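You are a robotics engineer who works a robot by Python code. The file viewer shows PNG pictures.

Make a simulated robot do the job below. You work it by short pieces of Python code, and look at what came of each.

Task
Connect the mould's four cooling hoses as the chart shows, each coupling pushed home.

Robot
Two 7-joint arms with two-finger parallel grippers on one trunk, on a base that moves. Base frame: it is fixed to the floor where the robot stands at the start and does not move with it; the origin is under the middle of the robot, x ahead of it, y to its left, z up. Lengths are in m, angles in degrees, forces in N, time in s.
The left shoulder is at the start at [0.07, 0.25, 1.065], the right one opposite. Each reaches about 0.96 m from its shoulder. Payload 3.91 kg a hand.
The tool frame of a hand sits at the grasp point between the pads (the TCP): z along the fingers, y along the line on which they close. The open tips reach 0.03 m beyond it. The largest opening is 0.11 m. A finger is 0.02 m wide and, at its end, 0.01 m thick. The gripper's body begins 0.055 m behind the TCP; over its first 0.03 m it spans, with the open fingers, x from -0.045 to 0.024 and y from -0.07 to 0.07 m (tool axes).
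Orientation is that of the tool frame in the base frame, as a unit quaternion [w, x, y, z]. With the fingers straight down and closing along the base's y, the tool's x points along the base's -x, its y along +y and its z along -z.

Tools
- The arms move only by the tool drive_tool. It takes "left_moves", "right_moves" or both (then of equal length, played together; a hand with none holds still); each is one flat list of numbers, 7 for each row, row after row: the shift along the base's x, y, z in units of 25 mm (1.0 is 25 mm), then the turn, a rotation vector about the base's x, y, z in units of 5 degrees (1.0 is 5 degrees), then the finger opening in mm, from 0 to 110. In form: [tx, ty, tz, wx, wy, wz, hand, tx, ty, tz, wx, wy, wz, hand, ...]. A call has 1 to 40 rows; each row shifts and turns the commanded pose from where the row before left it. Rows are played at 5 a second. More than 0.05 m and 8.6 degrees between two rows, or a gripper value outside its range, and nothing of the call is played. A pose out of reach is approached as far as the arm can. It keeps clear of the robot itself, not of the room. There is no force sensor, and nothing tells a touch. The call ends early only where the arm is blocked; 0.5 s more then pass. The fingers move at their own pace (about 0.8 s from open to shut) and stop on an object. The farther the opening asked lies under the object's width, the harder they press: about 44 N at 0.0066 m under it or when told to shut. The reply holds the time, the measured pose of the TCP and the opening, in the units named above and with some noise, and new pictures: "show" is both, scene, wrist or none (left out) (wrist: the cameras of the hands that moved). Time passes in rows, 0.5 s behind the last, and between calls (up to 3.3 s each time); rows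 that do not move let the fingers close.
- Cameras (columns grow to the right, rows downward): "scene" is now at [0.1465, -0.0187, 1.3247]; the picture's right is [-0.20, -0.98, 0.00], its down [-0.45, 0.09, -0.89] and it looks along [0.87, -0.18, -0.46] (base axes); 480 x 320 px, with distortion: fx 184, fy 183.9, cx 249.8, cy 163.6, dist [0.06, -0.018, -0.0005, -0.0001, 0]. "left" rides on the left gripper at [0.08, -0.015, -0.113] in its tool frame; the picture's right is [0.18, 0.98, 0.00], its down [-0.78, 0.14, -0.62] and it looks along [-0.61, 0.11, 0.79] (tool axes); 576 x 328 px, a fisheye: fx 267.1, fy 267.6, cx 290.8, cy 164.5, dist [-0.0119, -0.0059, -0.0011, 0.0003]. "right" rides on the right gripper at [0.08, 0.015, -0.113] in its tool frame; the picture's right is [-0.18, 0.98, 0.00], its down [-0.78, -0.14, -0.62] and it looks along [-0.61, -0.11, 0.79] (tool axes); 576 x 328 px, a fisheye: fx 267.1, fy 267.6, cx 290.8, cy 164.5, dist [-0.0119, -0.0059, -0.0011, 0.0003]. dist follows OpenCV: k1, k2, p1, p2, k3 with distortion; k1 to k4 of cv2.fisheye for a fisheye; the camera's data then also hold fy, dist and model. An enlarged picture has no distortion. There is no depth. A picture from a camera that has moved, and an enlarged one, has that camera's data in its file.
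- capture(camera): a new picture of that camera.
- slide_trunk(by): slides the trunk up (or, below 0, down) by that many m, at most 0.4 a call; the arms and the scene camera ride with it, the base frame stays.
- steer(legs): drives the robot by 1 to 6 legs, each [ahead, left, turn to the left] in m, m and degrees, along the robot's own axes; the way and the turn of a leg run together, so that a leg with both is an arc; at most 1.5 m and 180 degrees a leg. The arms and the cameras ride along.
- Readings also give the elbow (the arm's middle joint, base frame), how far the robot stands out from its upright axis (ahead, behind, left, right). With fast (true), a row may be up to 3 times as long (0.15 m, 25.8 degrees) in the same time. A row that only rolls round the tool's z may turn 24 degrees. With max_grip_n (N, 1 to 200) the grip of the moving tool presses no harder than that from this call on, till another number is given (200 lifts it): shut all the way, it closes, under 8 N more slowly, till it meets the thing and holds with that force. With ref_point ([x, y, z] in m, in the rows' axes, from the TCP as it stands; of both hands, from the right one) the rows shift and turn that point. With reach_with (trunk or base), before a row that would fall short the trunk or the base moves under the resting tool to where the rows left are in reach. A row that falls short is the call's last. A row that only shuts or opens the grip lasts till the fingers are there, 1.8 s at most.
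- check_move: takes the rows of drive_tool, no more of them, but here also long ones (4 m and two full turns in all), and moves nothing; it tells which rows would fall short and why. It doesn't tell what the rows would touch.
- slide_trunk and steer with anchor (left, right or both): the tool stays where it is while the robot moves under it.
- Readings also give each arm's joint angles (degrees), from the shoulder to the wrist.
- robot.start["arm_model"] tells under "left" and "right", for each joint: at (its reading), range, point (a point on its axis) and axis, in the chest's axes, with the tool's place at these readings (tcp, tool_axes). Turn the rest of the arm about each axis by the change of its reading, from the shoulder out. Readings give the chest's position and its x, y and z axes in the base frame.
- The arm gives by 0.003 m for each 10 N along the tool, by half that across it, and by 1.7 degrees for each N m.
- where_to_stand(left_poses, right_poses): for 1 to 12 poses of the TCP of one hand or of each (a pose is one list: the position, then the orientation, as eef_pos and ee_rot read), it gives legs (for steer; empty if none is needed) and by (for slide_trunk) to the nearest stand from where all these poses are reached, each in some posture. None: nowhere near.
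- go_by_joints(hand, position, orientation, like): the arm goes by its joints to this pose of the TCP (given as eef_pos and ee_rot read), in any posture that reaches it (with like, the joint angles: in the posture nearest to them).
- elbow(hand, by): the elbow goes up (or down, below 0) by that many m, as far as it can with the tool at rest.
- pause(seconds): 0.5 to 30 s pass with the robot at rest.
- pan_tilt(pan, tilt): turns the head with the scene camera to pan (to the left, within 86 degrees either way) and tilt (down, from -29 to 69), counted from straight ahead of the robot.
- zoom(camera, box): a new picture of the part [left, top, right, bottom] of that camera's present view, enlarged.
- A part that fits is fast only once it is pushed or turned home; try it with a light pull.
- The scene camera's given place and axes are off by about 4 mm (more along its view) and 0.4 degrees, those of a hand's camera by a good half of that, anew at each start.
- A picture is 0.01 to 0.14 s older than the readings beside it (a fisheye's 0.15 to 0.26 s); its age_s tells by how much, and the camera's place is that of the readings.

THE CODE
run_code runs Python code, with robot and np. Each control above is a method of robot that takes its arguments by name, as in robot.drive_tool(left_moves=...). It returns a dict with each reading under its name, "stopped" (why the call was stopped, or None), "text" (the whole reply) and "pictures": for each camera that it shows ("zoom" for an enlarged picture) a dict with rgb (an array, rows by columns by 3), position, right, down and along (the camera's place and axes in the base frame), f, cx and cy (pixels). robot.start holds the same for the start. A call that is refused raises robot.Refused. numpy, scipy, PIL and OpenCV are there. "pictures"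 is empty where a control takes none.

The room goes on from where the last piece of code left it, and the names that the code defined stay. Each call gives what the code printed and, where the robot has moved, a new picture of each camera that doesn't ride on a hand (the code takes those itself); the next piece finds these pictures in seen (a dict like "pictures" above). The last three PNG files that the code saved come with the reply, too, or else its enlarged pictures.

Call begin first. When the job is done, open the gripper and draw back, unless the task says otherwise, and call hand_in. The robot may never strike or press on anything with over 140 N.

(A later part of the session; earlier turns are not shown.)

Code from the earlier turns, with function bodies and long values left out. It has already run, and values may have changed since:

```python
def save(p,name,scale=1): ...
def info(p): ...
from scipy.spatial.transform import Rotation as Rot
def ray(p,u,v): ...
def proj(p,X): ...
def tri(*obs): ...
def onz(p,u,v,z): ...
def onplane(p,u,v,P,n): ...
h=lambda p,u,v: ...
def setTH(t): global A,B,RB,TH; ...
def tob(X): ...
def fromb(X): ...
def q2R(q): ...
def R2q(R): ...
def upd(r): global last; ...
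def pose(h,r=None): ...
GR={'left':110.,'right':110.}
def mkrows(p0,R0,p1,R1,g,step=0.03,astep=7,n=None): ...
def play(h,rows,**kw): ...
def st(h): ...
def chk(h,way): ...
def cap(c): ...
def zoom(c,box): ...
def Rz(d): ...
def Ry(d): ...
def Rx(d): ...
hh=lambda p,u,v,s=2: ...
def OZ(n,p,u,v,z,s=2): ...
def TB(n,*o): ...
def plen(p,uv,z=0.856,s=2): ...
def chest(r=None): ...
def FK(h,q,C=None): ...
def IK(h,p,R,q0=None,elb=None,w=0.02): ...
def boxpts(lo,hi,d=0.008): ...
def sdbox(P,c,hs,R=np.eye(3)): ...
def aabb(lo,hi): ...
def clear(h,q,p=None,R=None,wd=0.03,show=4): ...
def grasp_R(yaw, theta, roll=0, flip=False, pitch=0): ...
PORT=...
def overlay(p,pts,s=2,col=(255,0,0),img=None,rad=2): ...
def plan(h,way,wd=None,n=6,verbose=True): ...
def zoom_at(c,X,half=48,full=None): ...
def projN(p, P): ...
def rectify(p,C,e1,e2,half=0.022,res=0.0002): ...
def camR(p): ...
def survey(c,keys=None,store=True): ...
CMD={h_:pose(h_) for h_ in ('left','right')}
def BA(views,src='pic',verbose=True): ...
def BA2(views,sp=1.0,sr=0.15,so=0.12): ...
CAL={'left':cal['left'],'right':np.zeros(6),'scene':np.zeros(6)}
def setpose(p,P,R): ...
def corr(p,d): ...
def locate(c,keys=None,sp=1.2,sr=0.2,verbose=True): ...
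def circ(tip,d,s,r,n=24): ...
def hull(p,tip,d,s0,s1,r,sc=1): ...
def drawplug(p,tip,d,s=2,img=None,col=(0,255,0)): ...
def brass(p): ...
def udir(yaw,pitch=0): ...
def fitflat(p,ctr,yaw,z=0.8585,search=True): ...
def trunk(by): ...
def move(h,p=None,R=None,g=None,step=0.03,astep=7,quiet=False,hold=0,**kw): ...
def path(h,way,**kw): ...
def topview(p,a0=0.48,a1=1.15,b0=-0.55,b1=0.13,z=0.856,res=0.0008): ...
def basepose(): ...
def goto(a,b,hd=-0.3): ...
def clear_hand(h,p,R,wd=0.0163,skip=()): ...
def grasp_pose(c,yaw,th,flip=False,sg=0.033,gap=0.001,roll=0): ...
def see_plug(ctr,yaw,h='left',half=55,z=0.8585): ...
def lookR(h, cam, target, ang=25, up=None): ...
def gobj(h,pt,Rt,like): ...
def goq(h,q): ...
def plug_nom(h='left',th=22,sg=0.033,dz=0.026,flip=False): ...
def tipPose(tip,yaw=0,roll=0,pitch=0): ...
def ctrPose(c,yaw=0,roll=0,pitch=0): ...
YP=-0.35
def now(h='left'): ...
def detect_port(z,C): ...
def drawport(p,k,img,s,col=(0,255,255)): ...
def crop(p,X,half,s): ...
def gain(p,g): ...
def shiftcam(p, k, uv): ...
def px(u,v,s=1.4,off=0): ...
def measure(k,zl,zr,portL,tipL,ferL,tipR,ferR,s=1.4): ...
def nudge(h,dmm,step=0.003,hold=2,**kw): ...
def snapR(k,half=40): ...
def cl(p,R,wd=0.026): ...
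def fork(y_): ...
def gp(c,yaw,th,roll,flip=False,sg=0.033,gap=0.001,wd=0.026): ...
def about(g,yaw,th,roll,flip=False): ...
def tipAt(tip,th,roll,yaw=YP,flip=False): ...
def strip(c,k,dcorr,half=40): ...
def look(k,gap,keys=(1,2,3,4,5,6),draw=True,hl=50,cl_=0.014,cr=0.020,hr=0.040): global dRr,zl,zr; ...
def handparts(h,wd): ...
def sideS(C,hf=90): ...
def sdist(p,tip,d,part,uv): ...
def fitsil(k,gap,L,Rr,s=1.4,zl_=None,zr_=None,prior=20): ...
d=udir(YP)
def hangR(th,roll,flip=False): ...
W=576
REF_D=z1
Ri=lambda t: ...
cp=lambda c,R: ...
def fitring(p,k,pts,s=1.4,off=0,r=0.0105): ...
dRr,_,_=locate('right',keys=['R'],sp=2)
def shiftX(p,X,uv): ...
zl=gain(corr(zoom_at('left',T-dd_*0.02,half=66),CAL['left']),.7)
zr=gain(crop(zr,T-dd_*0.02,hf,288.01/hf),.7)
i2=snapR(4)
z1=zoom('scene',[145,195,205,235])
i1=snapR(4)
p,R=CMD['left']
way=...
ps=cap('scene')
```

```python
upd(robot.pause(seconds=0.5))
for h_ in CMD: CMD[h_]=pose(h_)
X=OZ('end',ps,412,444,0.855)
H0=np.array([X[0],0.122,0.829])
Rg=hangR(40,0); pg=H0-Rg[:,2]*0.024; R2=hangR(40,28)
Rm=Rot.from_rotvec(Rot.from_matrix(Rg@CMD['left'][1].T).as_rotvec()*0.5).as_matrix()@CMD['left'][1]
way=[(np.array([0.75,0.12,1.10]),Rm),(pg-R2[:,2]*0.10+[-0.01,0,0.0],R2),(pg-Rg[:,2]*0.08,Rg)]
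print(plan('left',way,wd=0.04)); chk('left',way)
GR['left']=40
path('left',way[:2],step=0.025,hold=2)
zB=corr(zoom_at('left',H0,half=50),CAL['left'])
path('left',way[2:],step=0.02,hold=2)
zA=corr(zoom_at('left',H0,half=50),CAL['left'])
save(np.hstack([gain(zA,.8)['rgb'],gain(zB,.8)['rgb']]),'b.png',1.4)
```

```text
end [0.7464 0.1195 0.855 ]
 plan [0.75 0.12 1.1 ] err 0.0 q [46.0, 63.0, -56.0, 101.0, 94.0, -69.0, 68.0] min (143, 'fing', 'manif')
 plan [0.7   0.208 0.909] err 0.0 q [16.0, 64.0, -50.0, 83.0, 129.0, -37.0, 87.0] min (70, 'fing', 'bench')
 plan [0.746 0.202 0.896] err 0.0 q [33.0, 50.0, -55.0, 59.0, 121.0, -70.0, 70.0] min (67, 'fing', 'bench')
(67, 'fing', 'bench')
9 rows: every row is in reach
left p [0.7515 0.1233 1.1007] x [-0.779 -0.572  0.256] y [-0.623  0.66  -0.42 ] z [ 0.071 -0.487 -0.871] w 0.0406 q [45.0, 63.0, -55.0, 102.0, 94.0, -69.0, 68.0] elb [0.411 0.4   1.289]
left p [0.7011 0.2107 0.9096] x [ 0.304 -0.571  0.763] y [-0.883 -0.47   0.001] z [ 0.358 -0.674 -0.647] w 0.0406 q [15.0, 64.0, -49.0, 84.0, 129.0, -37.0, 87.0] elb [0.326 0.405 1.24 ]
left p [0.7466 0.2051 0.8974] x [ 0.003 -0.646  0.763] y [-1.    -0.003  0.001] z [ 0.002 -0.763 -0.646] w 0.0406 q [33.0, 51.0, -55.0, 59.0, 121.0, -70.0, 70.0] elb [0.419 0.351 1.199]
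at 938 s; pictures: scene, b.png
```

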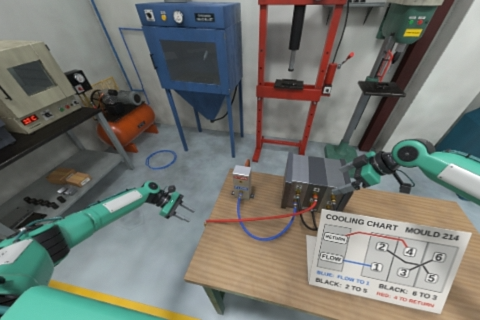

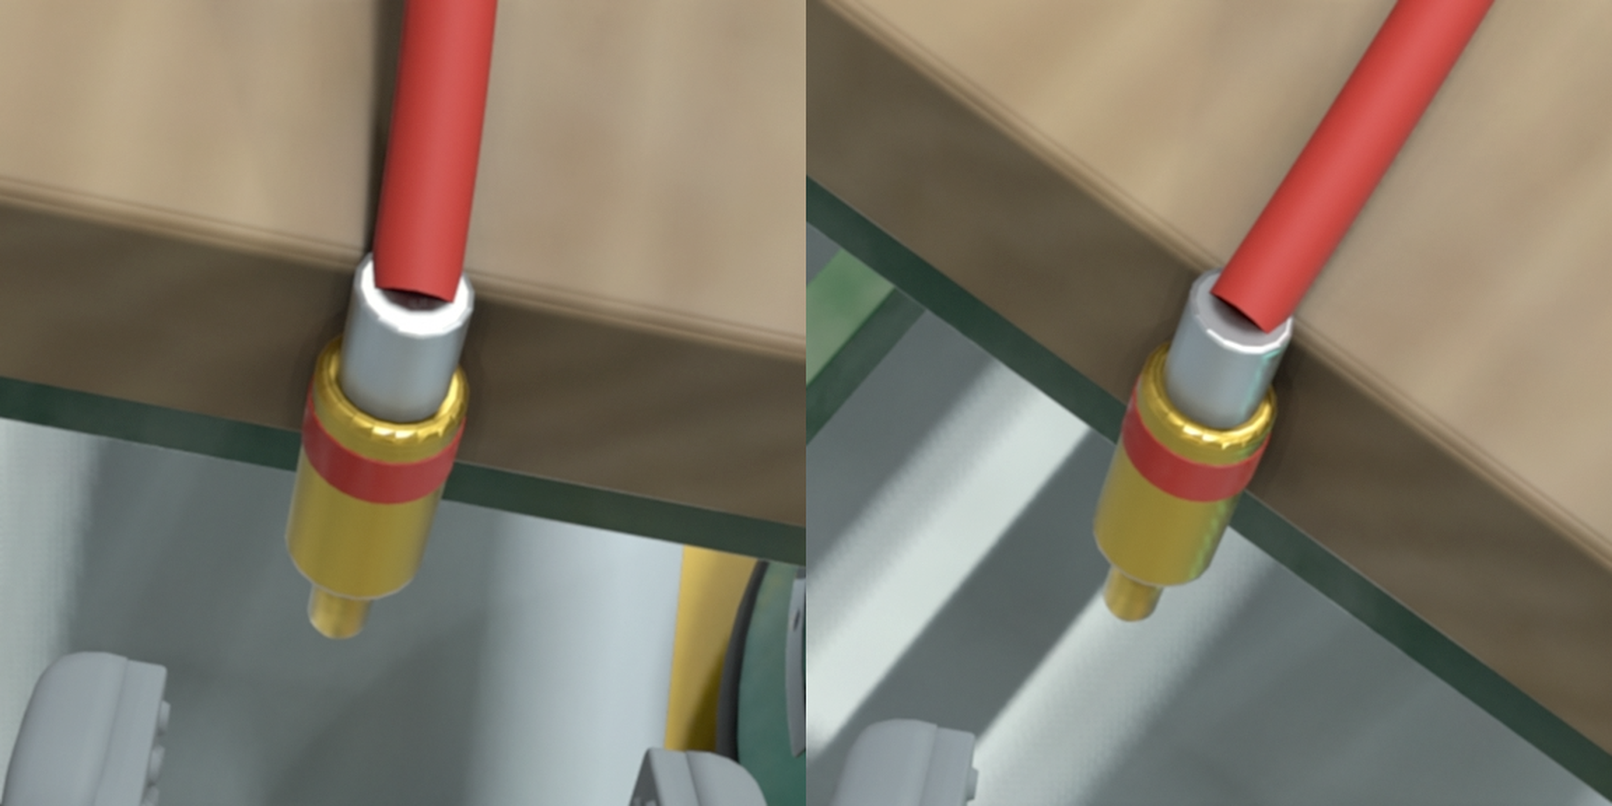

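```python
f=TB('ferrule',(zA,*px(414,293)),(zB,*px(1242,310,1.4,W)))
t=TB('tip',(zA,*px(338,617)),(zB,*px(1131,601,1.4,W)))
dd=(t-f)/np.linalg.norm(t-f); print(dd,np.linalg.norm(t-f))
for z_,u,v,o in((zA,100,212,0),(zA,700,332,0),(zB,950,90,W),(zB,1500,485,W)): print(tob(onz(z_,*px(u,v,1.4,o),0.849)))
save(np.hstack([drawplug(gain(zA,.8),t,dd,s=1),drawplug(gain(zB,.8),t,dd,s=1)]),'b.png',1.4)
print(pose('left')[0]-CMD['left'][0])
```

```text
ferrule [0.7495 0.1163 0.8525] [0.3, 0.3]
tip [0.7495 0.1287 0.7959] [0.4, 0.4]
[ 0.0008  0.2136 -0.9769] 0.057981395352148364
[0.7843 0.1111 0.849 ]
[0.7166 0.1114 0.849 ]
[0.7958 0.113  0.849 ]
[0.7118 0.1131 0.849 ]
[0.0003 0.0034 0.0016]
at 938 s; pictures: b.png
```

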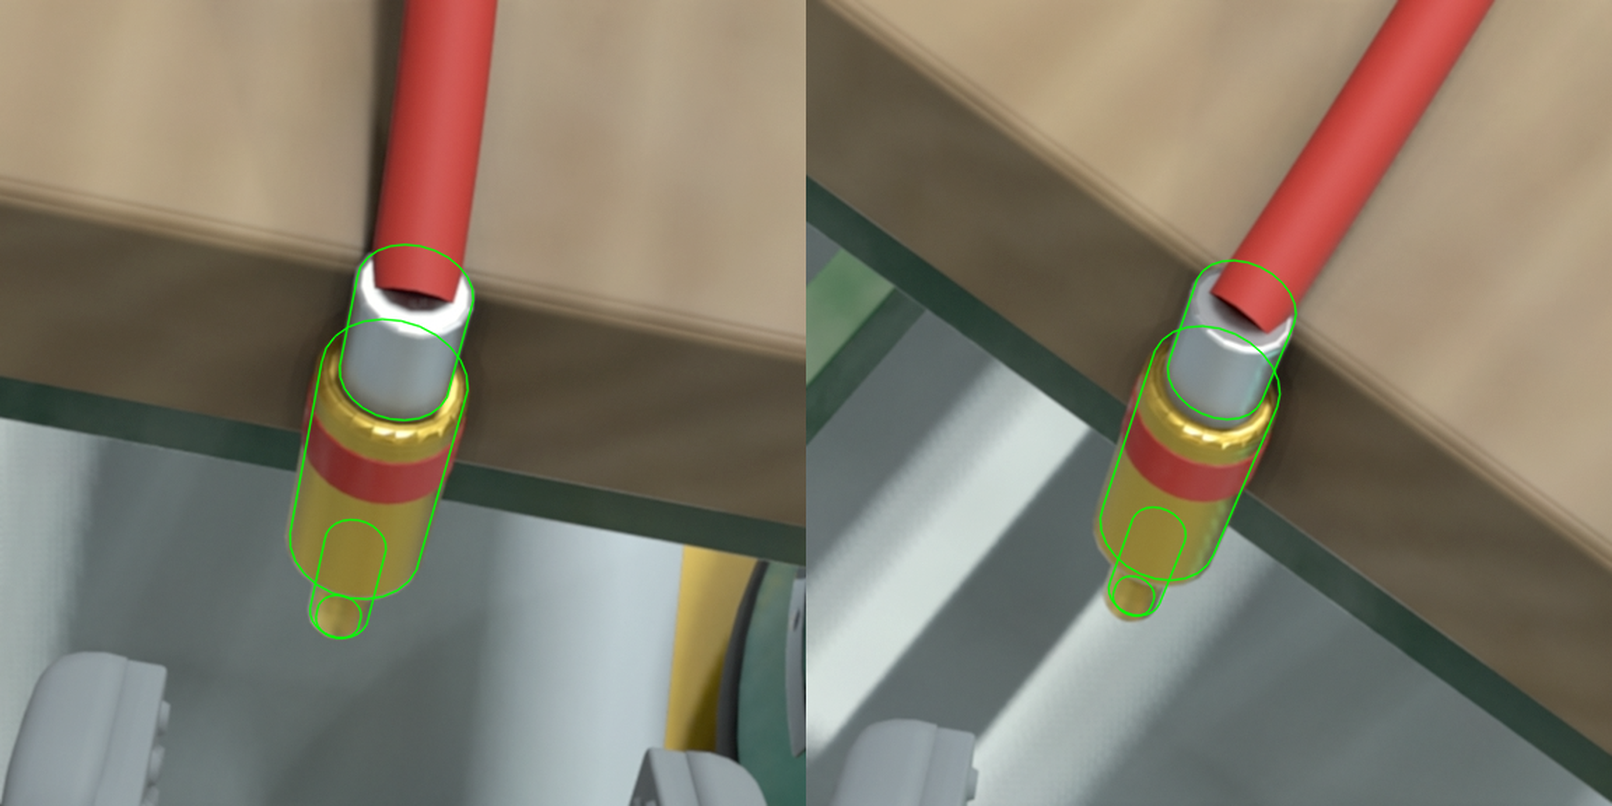

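```python
tipH=np.array([0.7490,0.1297,0.7967]); dH=udir(90,-77.4)
Rg=grasp_R(90,30,0,False,-77.4); g=tipH-dH*0.0338; pg=g-Rg[:,2]*0.0245
off=np.array([0.0003,0.003,0.0012]); CMD['left']=(CMD['left'][0]+off,CMD['left'][1])
GR['left']=30
path('left',[(pg-Rg[:,2]*0.03,Rg)],step=0.012,hold=2); print(pg, pose('left')[0]-CMD['left'][0])
zA=corr(zoom_at('left',g,half=60),CAL['left'])
save(drawplug(gain(zA,.8),tipH,dH,s=1),'b.png',1.5)
```

```text
left p [0.7489 0.1611 0.8659] x [-0.002 -0.68   0.734] y [-1.     0.001 -0.002] z [ 0.001 -0.734 -0.68 ] w 0.0304 q [32.0, 47.0, -57.0, 61.0, 117.0, -64.0, 73.0] elb [0.425 0.334 1.182]
[0.749  0.1404 0.8463] [-0.0001 -0.0013 -0.0007]
at 939 s; pictures: scene, b.png
```

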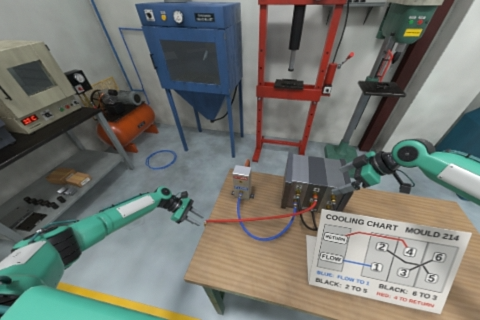

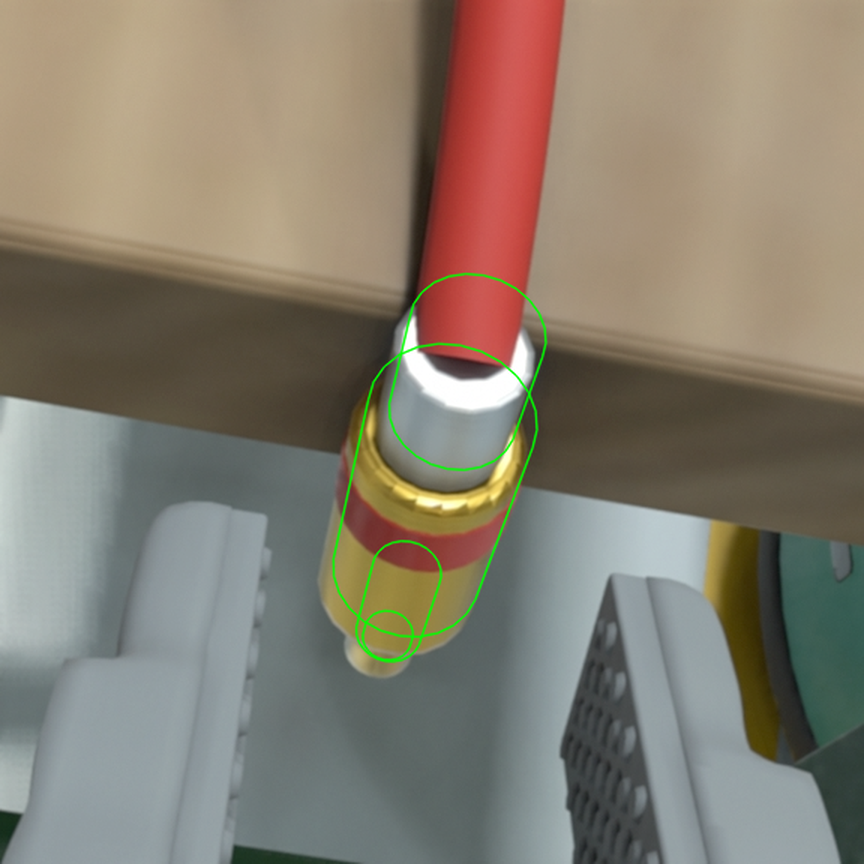

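```python
move('left',pg+[0.0005,0.0015,0.0003],Rg,step=0.004,hold=2)
z0=zoom('left',[220,70,360,210])
move('left',g=0,hold=4)
REF_F=zoom('left',[220,70,360,210])
save(np.hstack([z0['rgb'],REF_F['rgb'],REF_D['rgb']]),'b.png',1.0)
```

```text
left p [0.749  0.1401 0.8475] x [-0.003 -0.679  0.734] y [-1.    -0.001 -0.004] z [ 0.003 -0.734 -0.679] w 0.0304 q [32.0, 44.0, -57.0, 59.0, 116.0, -63.0, 73.0] elb [0.432 0.317 1.172]
left p [0.7491 0.1403 0.8474] x [-0.001 -0.677  0.736] y [-1.    -0.002 -0.003] z [ 0.003 -0.736 -0.677] w 0.0162 q [32.0, 44.0, -57.0, 59.0, 116.0, -63.0, 73.0] elb [0.432 0.317 1.172]
at 943 s; pictures: scene, b.png
```

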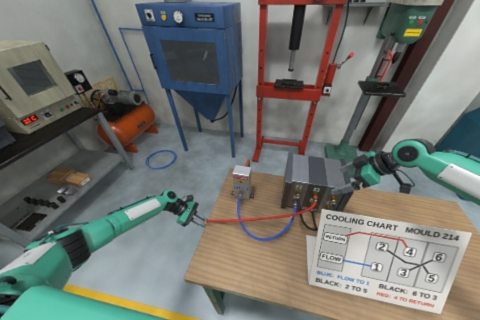

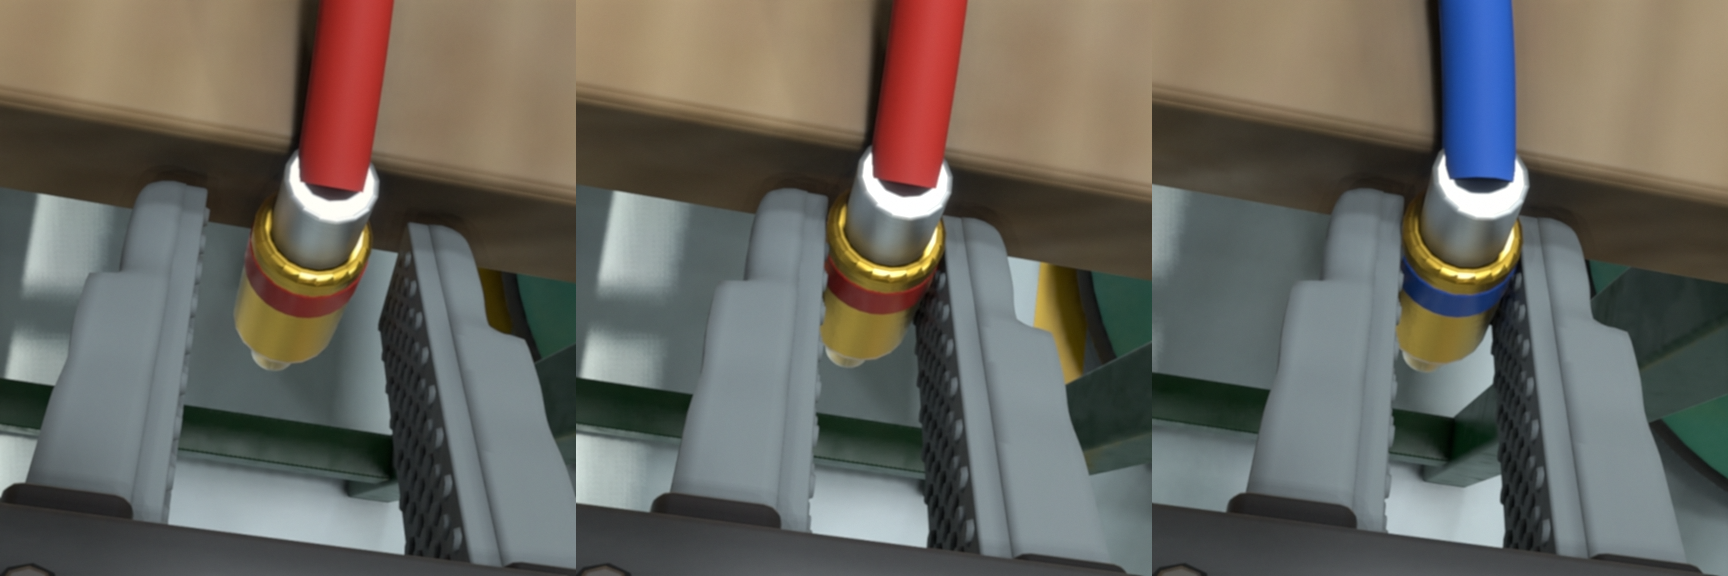

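```python
G=dict(th=30,sg=0.034,dz=0.0245,flip=False)
p0,R0=CMD['left']; Rf=grasp_R(0,30,0)
w=Rot.from_matrix(Rf@R0.T).as_rotvec()
Ri=lambda t:Rot.from_rotvec(w*t).as_matrix()@R0
way=[(p0+[0.0,0.005,0.012],R0),(p0+[0.0,0.006,0.125],R0),cp([0.76,0.07,1.01],Ri(.45)),cp([0.80,0.0,1.01],Rf),tipPose(PORT['R']-udir(YP)*0.025,YP,0),tipPose(PORT['R']+udir(YP)*0.016,YP,0)]
print(plan('left',way,wd=0.017)); chk('left',way)
path('left',way[:2],step=0.012,quiet=True)
path('left',way[2:4],step=0.012,astep=5,hold=2)
z1=zoom('left',[220,70,360,210])
save(np.hstack([REF_F['rgb'],z1['rgb']]),'b.png',1.2)
pR,RR=lookR('right',np.array([0.80,-0.37,1.20]),[0.89,-0.02,0.98],20)
print(pR,plan('right',[(pR,RR)],wd=0.11))
```

```text
plan [0.75  0.147 0.859] err 0.0 q [32.0, 45.0, -57.0, 60.0, 116.0, -64.0, 74.0] min (-2, 'fing', 'bench')
 plan [0.75  0.148 0.972] err 0.0 q [35.0, 56.0, -56.0, 78.0, 116.0, -65.0, 87.0] min (12, 'fing', 'bench')
 plan [0.758 0.079 1.033] err 0.0 q [48.0, 55.0, -65.0, 99.0, 80.0, -68.0, 85.0] min (102, 'body', 'manif')
 plan [0.788 0.    1.031] err 0.0 q [55.0, 45.0, -80.0, 108.0, 34.0, -71.0, 70.0] min (92, 'body', 'manif')
 plan [ 0.838 -0.019  1.011] err 0.0 q [56.0, 39.0, -80.0, 97.0, 35.0, -67.0, 66.0] min (44, 'fing', 'manif')
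 plan [ 0.879 -0.019  1.011] err 0.0 q [58.0, 35.0, -80.0, 89.0, 38.0, -65.0, 62.0] min (3, 'fing', 'manif')
(-2, 'fing', 'bench')
11 rows: every row is in reach
left p [0.7593 0.0774 1.0336] x [-0.676 -0.704  0.217] y [-0.734  0.618 -0.282] z [ 0.064 -0.35  -0.934] w 0.0162 q [49.0, 56.0, -66.0, 100.0, 80.0, -67.0, 85.0] elb [0.453 0.371 1.264]
left p [ 0.7876 -0.0001  1.0311] x [-0.863  0.002 -0.505] y [ 0.002  1.    -0.   ] z [ 0.504 -0.001 -0.863] w 0.0162 q [56.0, 45.0, -81.0, 109.0, 33.0, -71.0, 71.0] elb [0.512 0.322 1.249]
 plan [ 0.848 -0.245  1.162] err 0.0 q [74.0, 34.0, -82.0, 90.0, 92.0, -53.0, -25.0] min (47, 'fing', 'chart')
[ 0.8477 -0.2449  1.1618] (47, 'fing', 'chart')
at 952 s; pictures: scene, b.png
```

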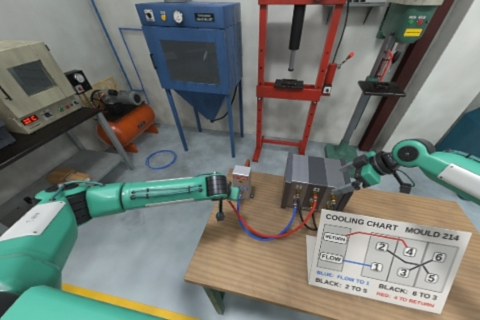

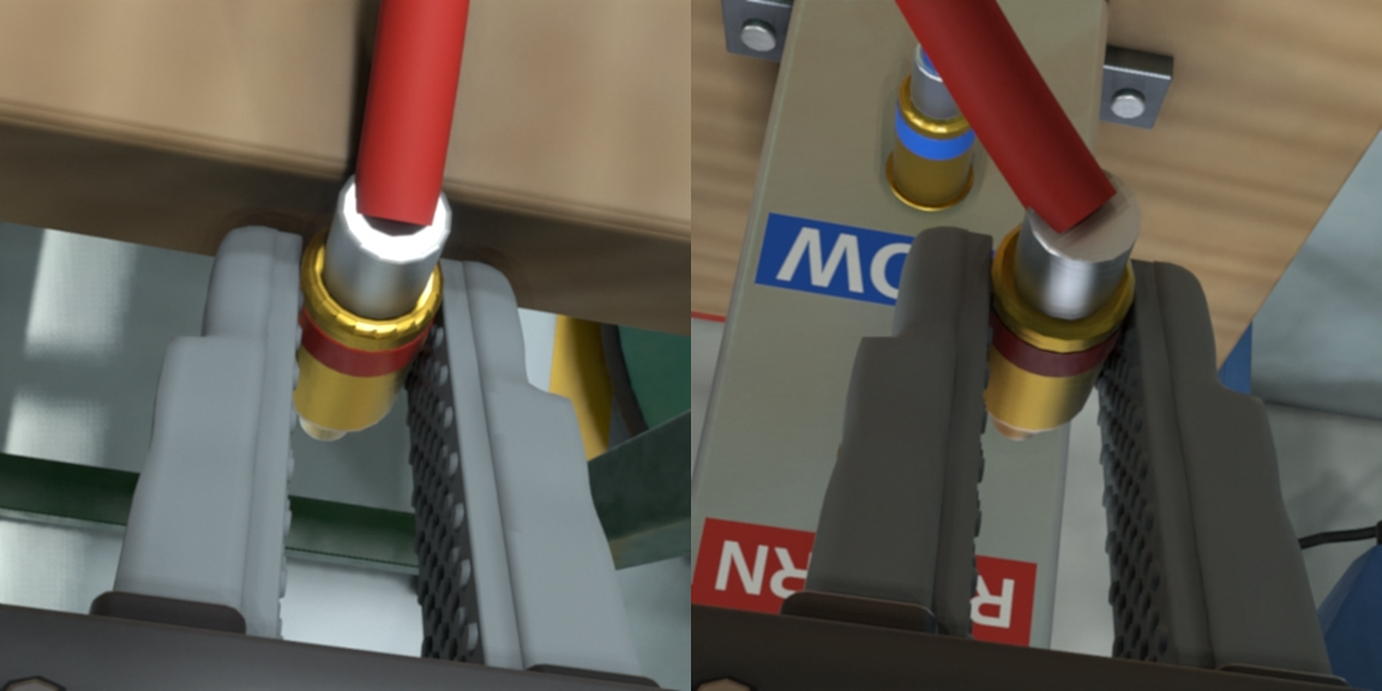

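```python
path('right',[(pR,RR)],step=0.02,hold=1); now('right')
path('left',[tipPose(PORT['R']-udir(YP)*0.03,YP,0)],step=0.01,quiet=True)
path('left',[tipPose(PORT['R']-udir(YP)*0.012,YP,0)],step=0.005,hold=2)
save(cap('right'),'a.png',1.5)
look('R',12,keys=('R',),draw=False,hr=0.044,cr=0.020,hl=50)
```

```text
right p [ 0.8468 -0.2441  1.1621] x [-0.193 -0.758 -0.623] y [-0.968  0.25  -0.005] z [ 0.16   0.602 -0.782] w 0.1099 q [74.0, 34.0, -82.0, 92.0, 91.0, -53.0, -24.0] elb [ 0.591 -0.656  1.321]
  clear [(71, 'fing', 'plateL'), (71, 'fing', 'mould'), (73, 'cam', 'chart'), (103, 'body', 'chart')]
left p [ 0.8515 -0.0198  1.0115] x [-0.864  0.007 -0.504] y [ 0.009  1.    -0.002] z [ 0.504 -0.007 -0.864] w 0.0162 q [58.0, 38.0, -81.0, 96.0, 36.0, -66.0, 66.0] elb [0.543 0.28  1.242]
locate right ['R'] [-0.83  0.04  0.03 -0.   -0.06 -0.02] res 0.0
at 957 s; pictures: scene, a.png, b.png
```

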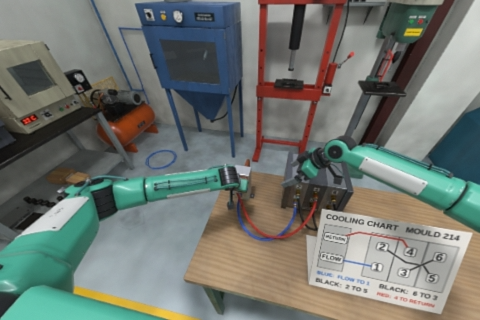

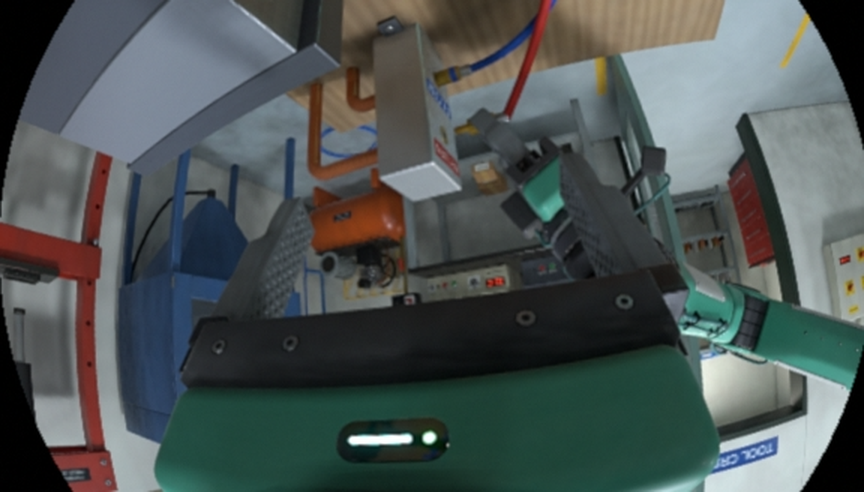

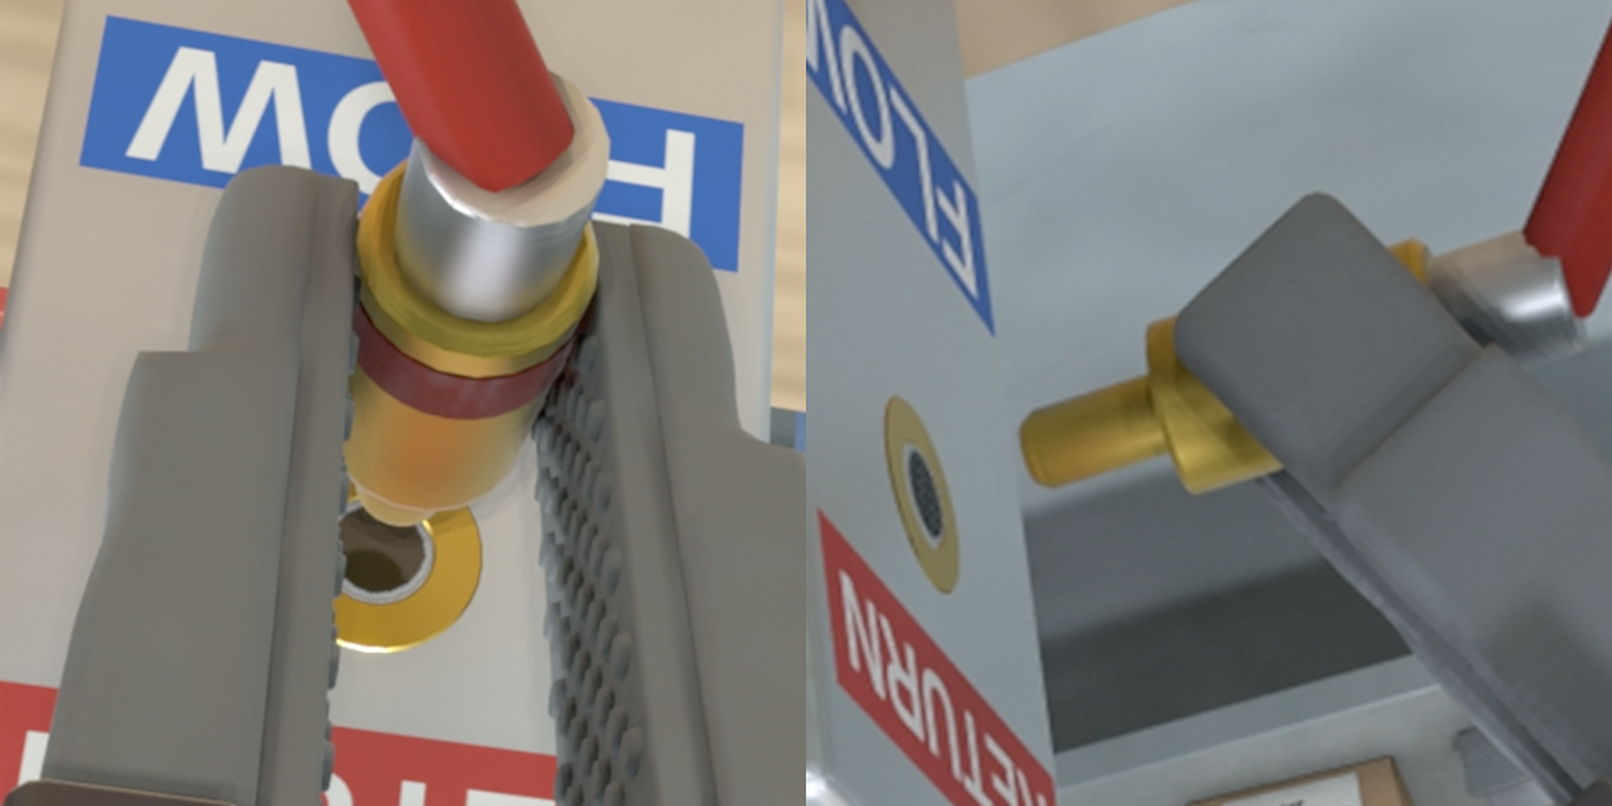

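```python
zl2=fitring(zl,'R',[(481,555),(465,608),(425,645),(380,654),(340,645),(470,510)])
zr2=fitring(zr,'R',[(893,396),(884,430),(894,495),(920,560),(947,594),(959,565),(946,485),(920,428)],off=576)
t,dd=fitsil('R',12,{1:[(359,494),(428,517)],0:[(397,527),(375,517)],2:[(352,478),(393,505),(435,512),(475,499),(505,472),(529,435),(358,240),(375,190),(599,260)],3:[(415,140),(399,205),(560,73),(590,100),(609,150),(575,260)]},
 {1:[(1045,407),(1140,378),(1075,481),(1160,455)],0:[(1020,435),(1030,470)],2:[(1148,325),(1192,493),(1275,469),(1405,241)],3:[(1440,255),(1515,232),(1530,362),(1580,347)]},zl_=zl2,zr_=zr2)
```

```text
ring shift [-0.5  -0.66] [ 0.4  1.1 -1.  -0.7  0.6 -0.9]
ring shift [-0.08 -0.24] [-0.   0.2  0.1  1.7  0.3 -0.2 -0.2  2.5]
tip-port mm [-11.09   0.66  -1.17] yaw -0.11 pitch 0.59 res [0.8, 2.5, -1.0, -0.8, 0.5, -0.4, -1.2, 0.4, 0.9, -3.2, -2.2, -0.1, -2.3, -0.0, 0.0, 1.3, 1.5, -0.5, -4.8, -1.2, -0.1, 0.9, 0.4, 5.3, 8.1, -1.9, -0.4, -1.6, -1.9, -0.2, 0.8, 2.1, 1.6, 0.0, 0.0]
at 957 s; pictures: b.png
```

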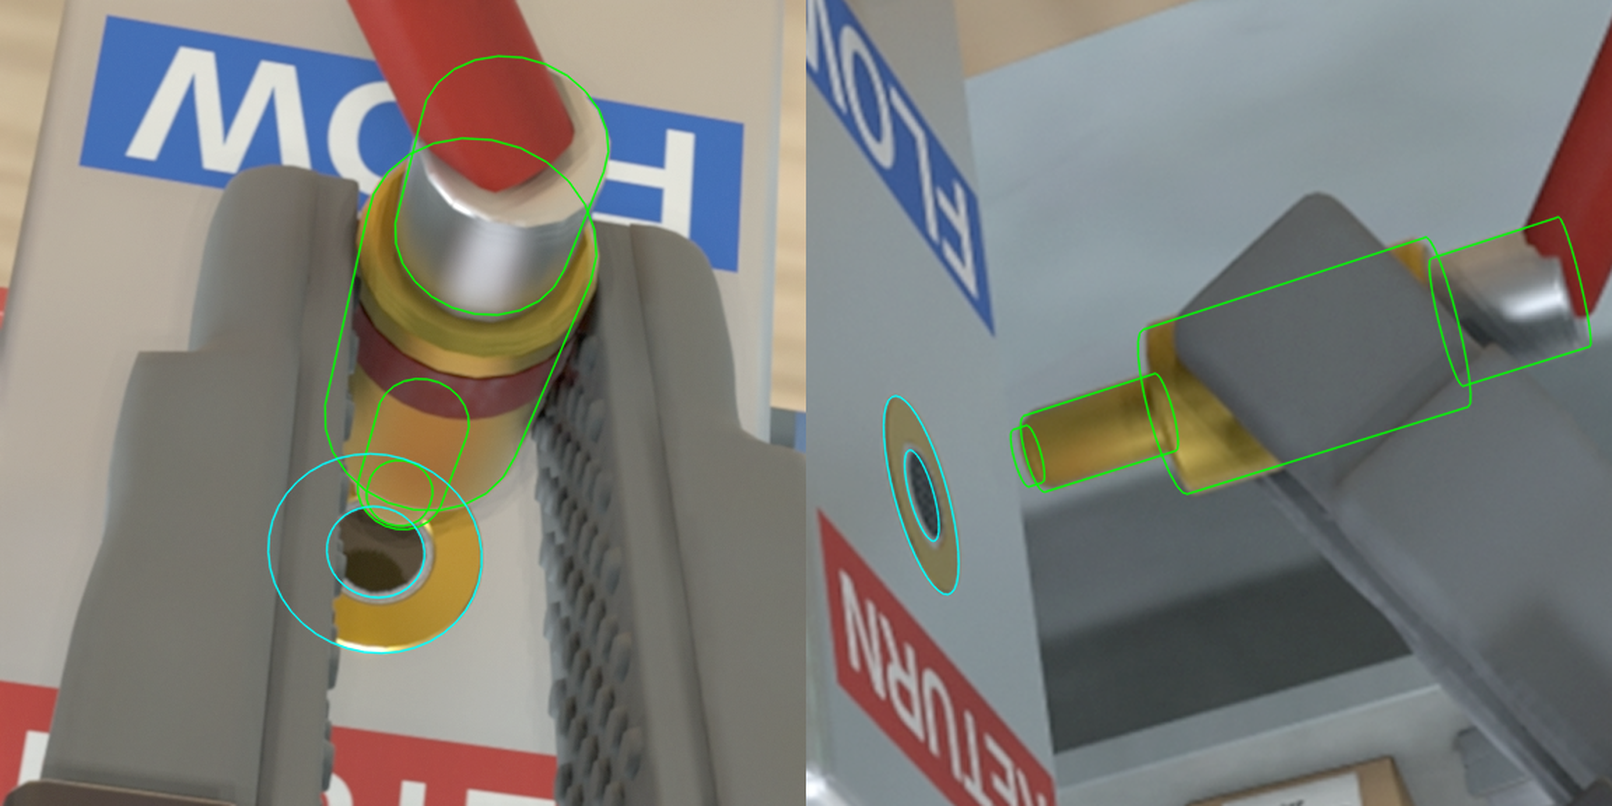

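```python
nudge('left',[8,-0.4,0.8])
dd_=udir(YP); T=PORT['R']-dd_*0.003
zl=gain(corr(zoom_at('left',T-dd_*0.014,half=50),CAL['left']),.7)
zr=corr(zoom_at('right',T-dd_*0.02,half=40),dRr); dist=np.linalg.norm(tob(zr['position'])-T); hf=0.044*zr['f']/dist; zr=gain(crop(zr,T-dd_*0.02,hf,288.01/hf),.7)
save(np.hstack([drawport(zl,'R',drawplug(zl,T,dd_,s=1),1),drawport(zr,'R',drawplug(zr,T,dd_,s=1),1)]),'b.png',1.4)
```

```text
left p [ 0.8594 -0.0208  1.0116] x [-0.864  0.007 -0.504] y [ 0.009  1.    -0.002] z [ 0.504 -0.007 -0.864] w 0.0162 q [58.0, 37.0, -81.0, 94.0, 36.0, -66.0, 65.0] elb [0.546 0.277 1.245]
at 958 s; pictures: scene, b.png
```

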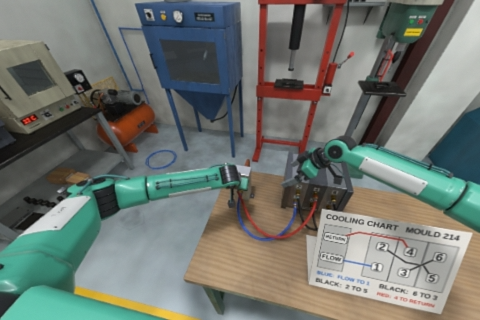

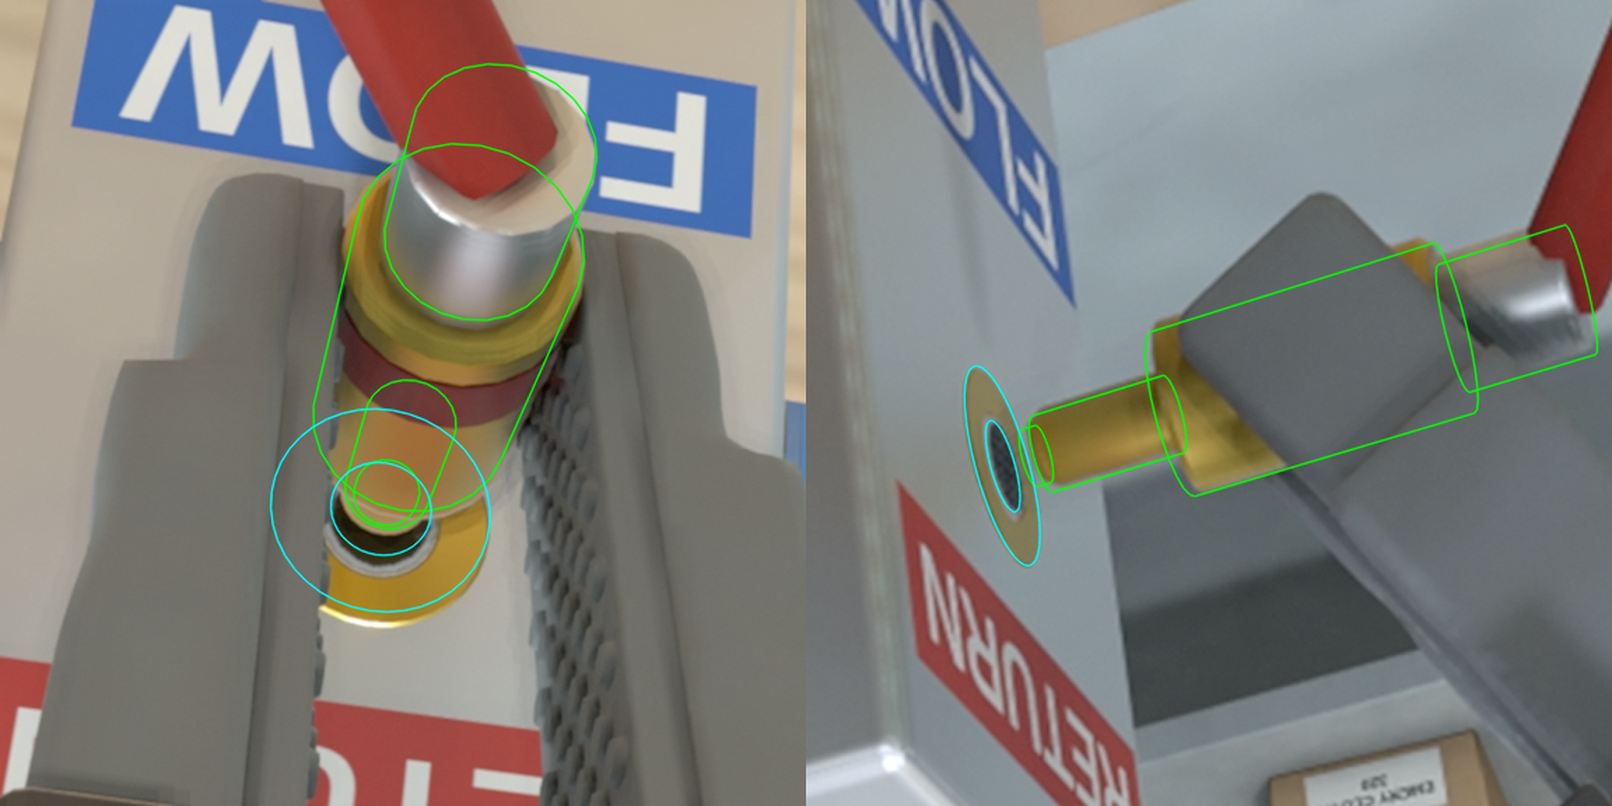

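```python
nudge('left',[0,0.05,0.55],hold=1,quiet=True)
nudge('left',d*12,step=0.002); i1=snapR('R')
save(i1,'b.png',1.5); now()
```

```text
left p [ 0.8688 -0.0197  1.0121] x [-0.868  0.01  -0.496] y [0.011 1.    0.   ] z [ 0.496 -0.006 -0.868] w 0.0162 q [59.0, 37.0, -81.0, 92.0, 38.0, -66.0, 63.0] elb [0.551 0.273 1.245]
  clear [(12, 'fing', 'manif'), (40, 'body', 'manif'), (101, 'flange', 'manif'), (129, 'wrist', 'manif')]
at 961 s; pictures: scene, b.png
```

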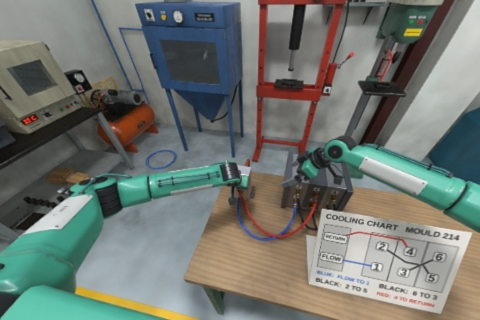

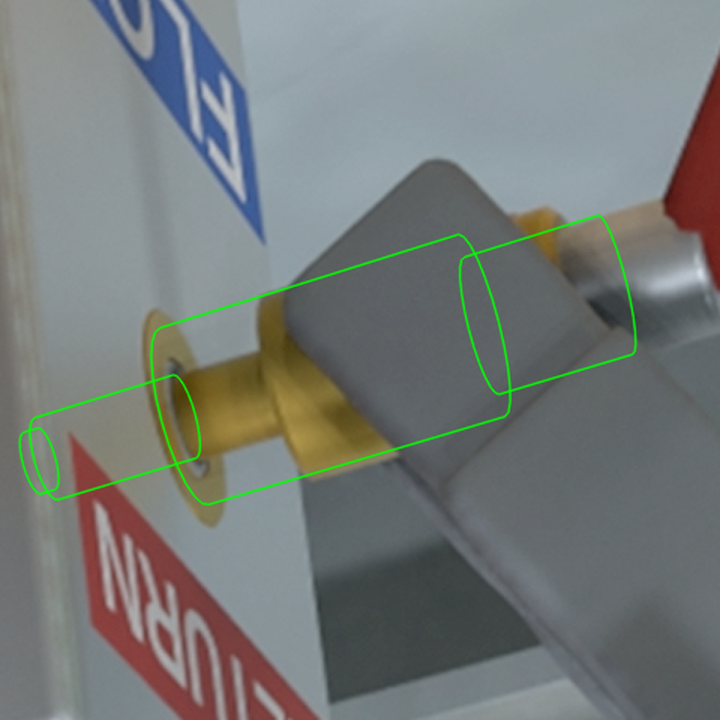

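```python
nudge('left',d*14,step=0.002); i1=snapR('R'); now()
nudge('left',d*2.5,step=0.002); i2=snapR('R'); now()
save(np.hstack([i1,i2]),'b.png',1.5)
z1=zoom('left',[220,70,360,210])
save(np.hstack([REF_F['rgb'],z1['rgb']]),'a.png',1.2)
```

```text
left p [ 0.8797 -0.0199  1.0126] x [-0.87   0.01  -0.493] y [ 0.012  1.    -0.001] z [ 0.493 -0.007 -0.87 ] w 0.0162 q [59.0, 35.0, -80.0, 90.0, 39.0, -65.0, 62.0] elb [0.556 0.268 1.247]
  clear [(2, 'fing', 'manif'), (35, 'body', 'manif'), (95, 'flange', 'manif'), (123, 'wrist', 'manif')]
left p [ 0.8797 -0.02    1.0127] x [-0.87   0.008 -0.493] y [ 0.01   1.    -0.001] z [ 0.493 -0.006 -0.87 ] w 0.0162 q [59.0, 35.0, -80.0, 89.0, 39.0, -65.0, 62.0] elb [0.557 0.264 1.245]
  clear [(2, 'fing', 'manif'), (35, 'body', 'manif'), (95, 'flange', 'manif'), (123, 'wrist', 'manif')]
at 964 s; pictures: scene, b.png, a.png
```

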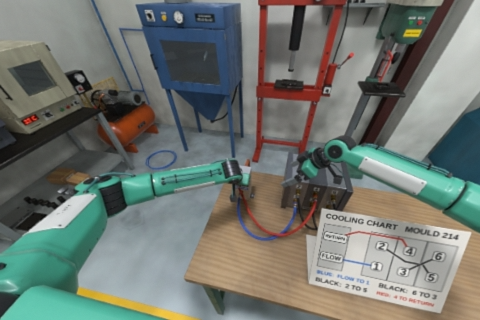

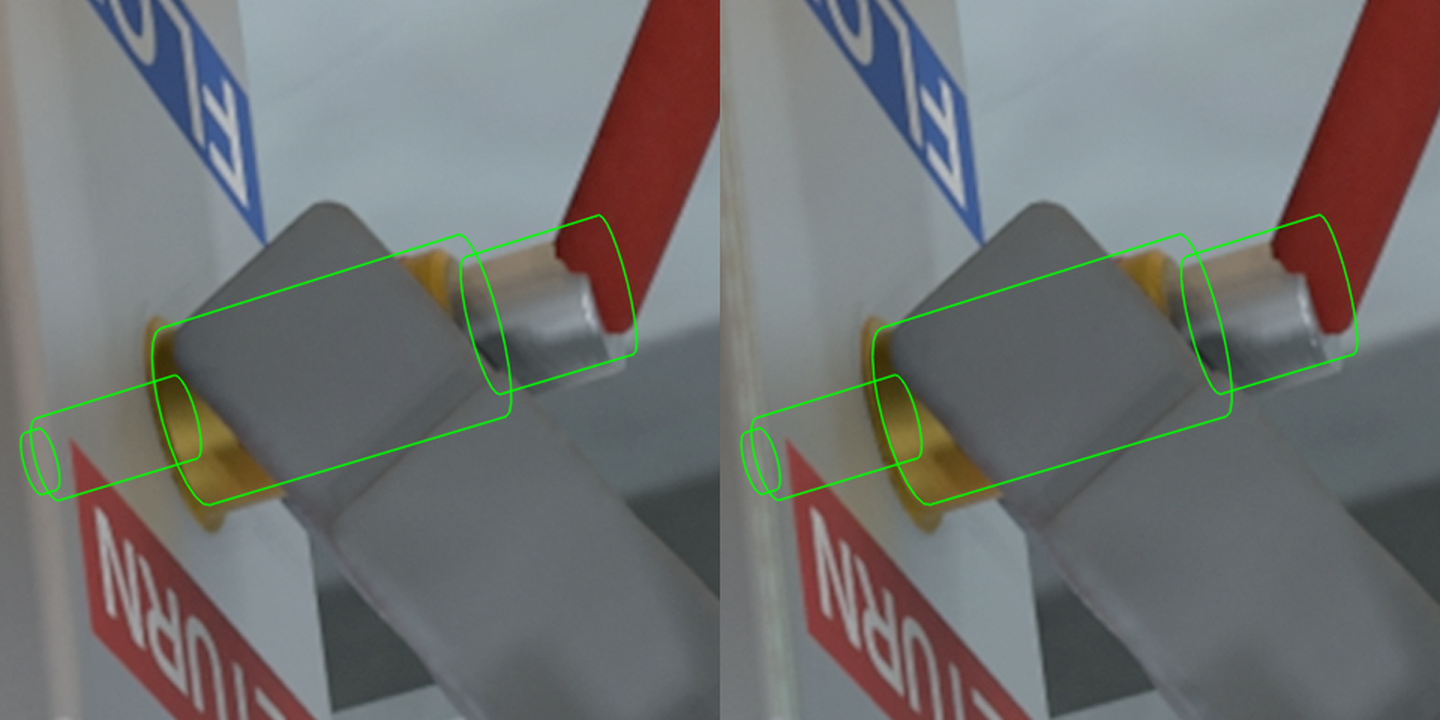

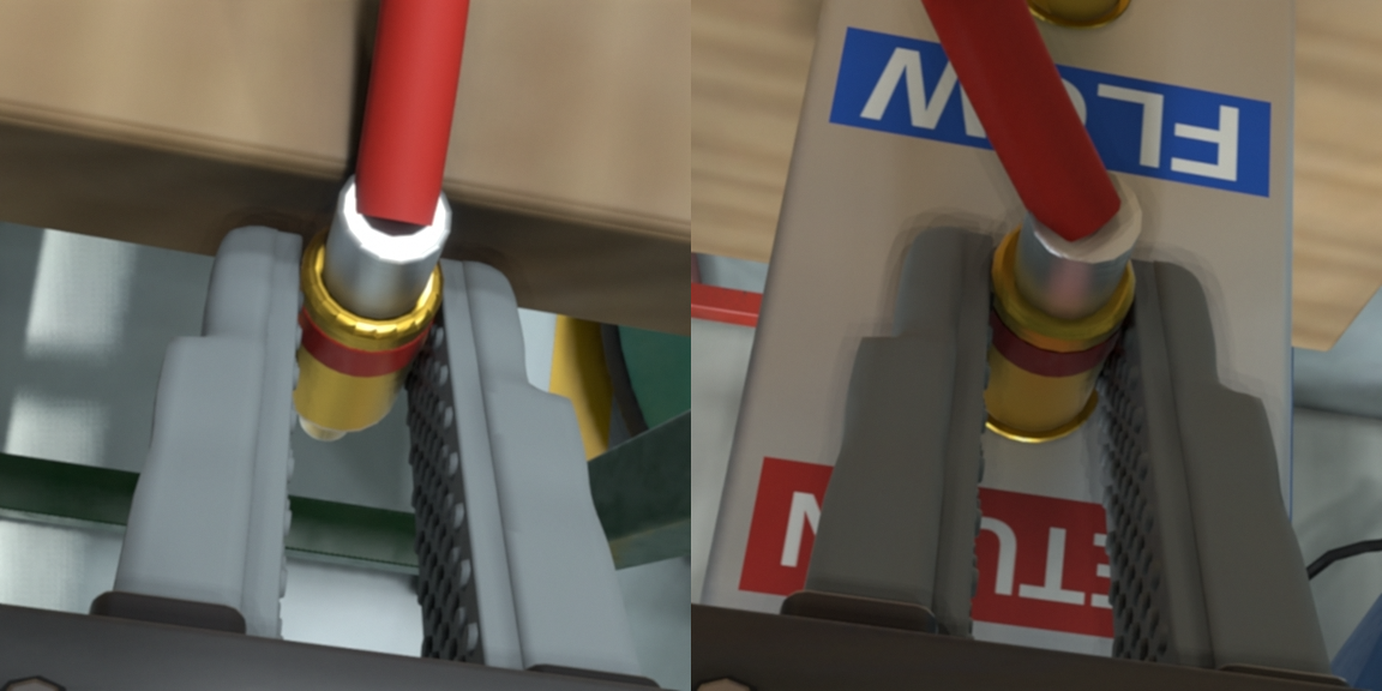

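```python
nudge('left',-d*12.5,step=0.003); i1=snapR('R')
nudge('left',d*3.5,step=0.003,quiet=True)
move('left',g=30,hold=3,quiet=True)
p,R=CMD['left']; move('left',p-R[:,2]*0.08,R,step=0.008,hold=1); now()
save(np.vstack([strip('right',k,dRr) for k in ('R','F')]),'b.png',1.4); save(i1,'a.png')
```

```text
left p [ 0.8794 -0.02    1.0122] x [-0.864  0.006 -0.503] y [0.006 1.    0.001] z [ 0.503 -0.002 -0.864] w 0.0162 q [59.0, 36.0, -81.0, 91.0, 38.0, -65.0, 63.0] elb [0.558 0.27  1.249]
left p [ 0.839  -0.0195  1.0816] x [-0.865  0.007 -0.502] y [ 0.008  1.    -0.   ] z [ 0.502 -0.004 -0.865] w 0.0303 q [63.0, 41.0, -80.0, 104.0, 41.0, -73.0, 66.0] elb [0.546 0.296 1.275]
  clear [(43, 'fing', 'manif'), (115, 'body', 'manif'), (163, 'body', 'plateL'), (173, 'fing', 'plateL')]
at 970 s; pictures: scene, b.png, a.png
```

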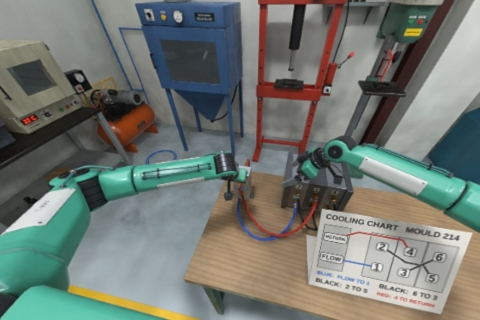

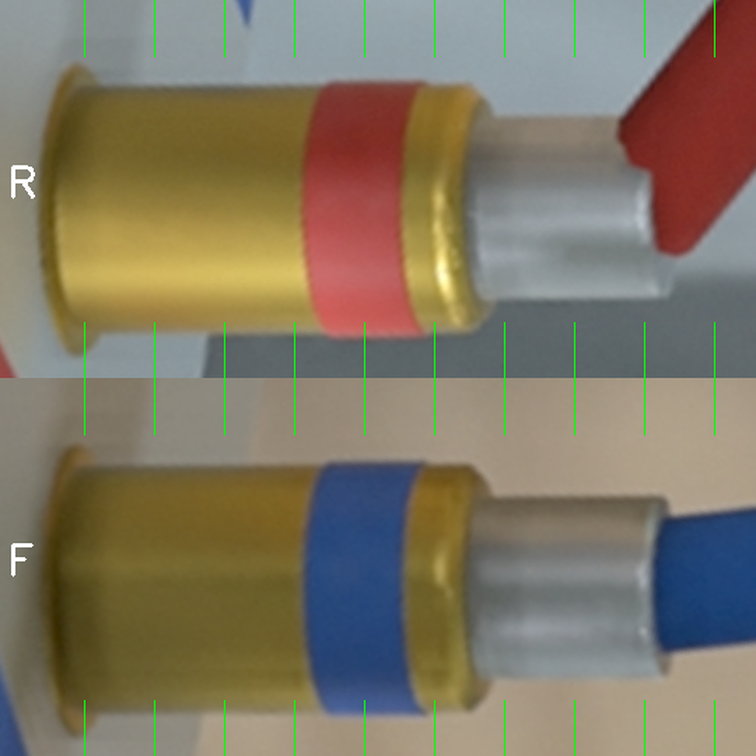

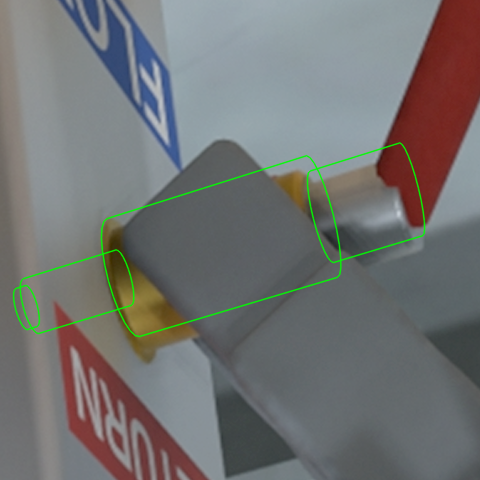

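```python
wayL=[(np.array([0.76,-0.05,1.20]),grasp_R(-25,25,10))]
print(plan('left',wayL)); GR['left']=80
path('left',wayL,step=0.025,quiet=True,hold=1); now()
pR,RR=lookR('right',np.array([0.79,-0.57,1.29]),[0.88,-0.37,0.93],20)
wayR=[((CMD['right'][0]+pR)/2+[0,0,0.03],CMD['right'][1]),(pR,RR)]
print(plan('right',wayR,wd=0.11))
path('right',wayR,step=0.025,quiet=True,hold=2); now('right')
S=[strip('right',k,CAL['right']) for k in (1,2,3,4,5,6)]
save(np.hstack([np.vstack(S[:3]),np.vstack(S[3:])]),'b.png',1.4)
zl=zoom_at('left',[0.83,-0.25,0.93],half=150); save(gain(zl,.85),'a.png',1.8)
save(zoom_at('right',[0.84,-0.36,0.95],half=110),'c.png',1.8)
```

```text
plan [ 0.76 -0.05  1.2 ] err 0.0 q [70.0, 49.0, -73.0, 117.0, 70.0, -72.0, 44.0] min (61, 'fing', 'manif')
(61, 'fing', 'manif')
  clear [(156, 'fing', 'manif'), (211, 'fing', 'plateL'), (224, 'body', 'manif'), (238, 'fing', 'mould')]
 plan [ 0.846 -0.365  1.208] err 0.0 q [75.0, 47.0, -77.0, 93.0, 101.0, -59.0, -36.0] min (76, 'fing', 'chart')
 plan [ 0.845 -0.484  1.195] err 0.0 q [84.0, 50.0, -86.0, 90.0, 91.0, -79.0, -26.0] min (62, 'fing', 'chart')
(62, 'fing', 'chart')
  clear [(61, 'fing', 'chart'), (102, 'fing', 'plateR'), (107, 'fing', 'mould'), (128, 'body', 'chart')]
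at 975 s; pictures: scene, b.png, a.png, c.png
```

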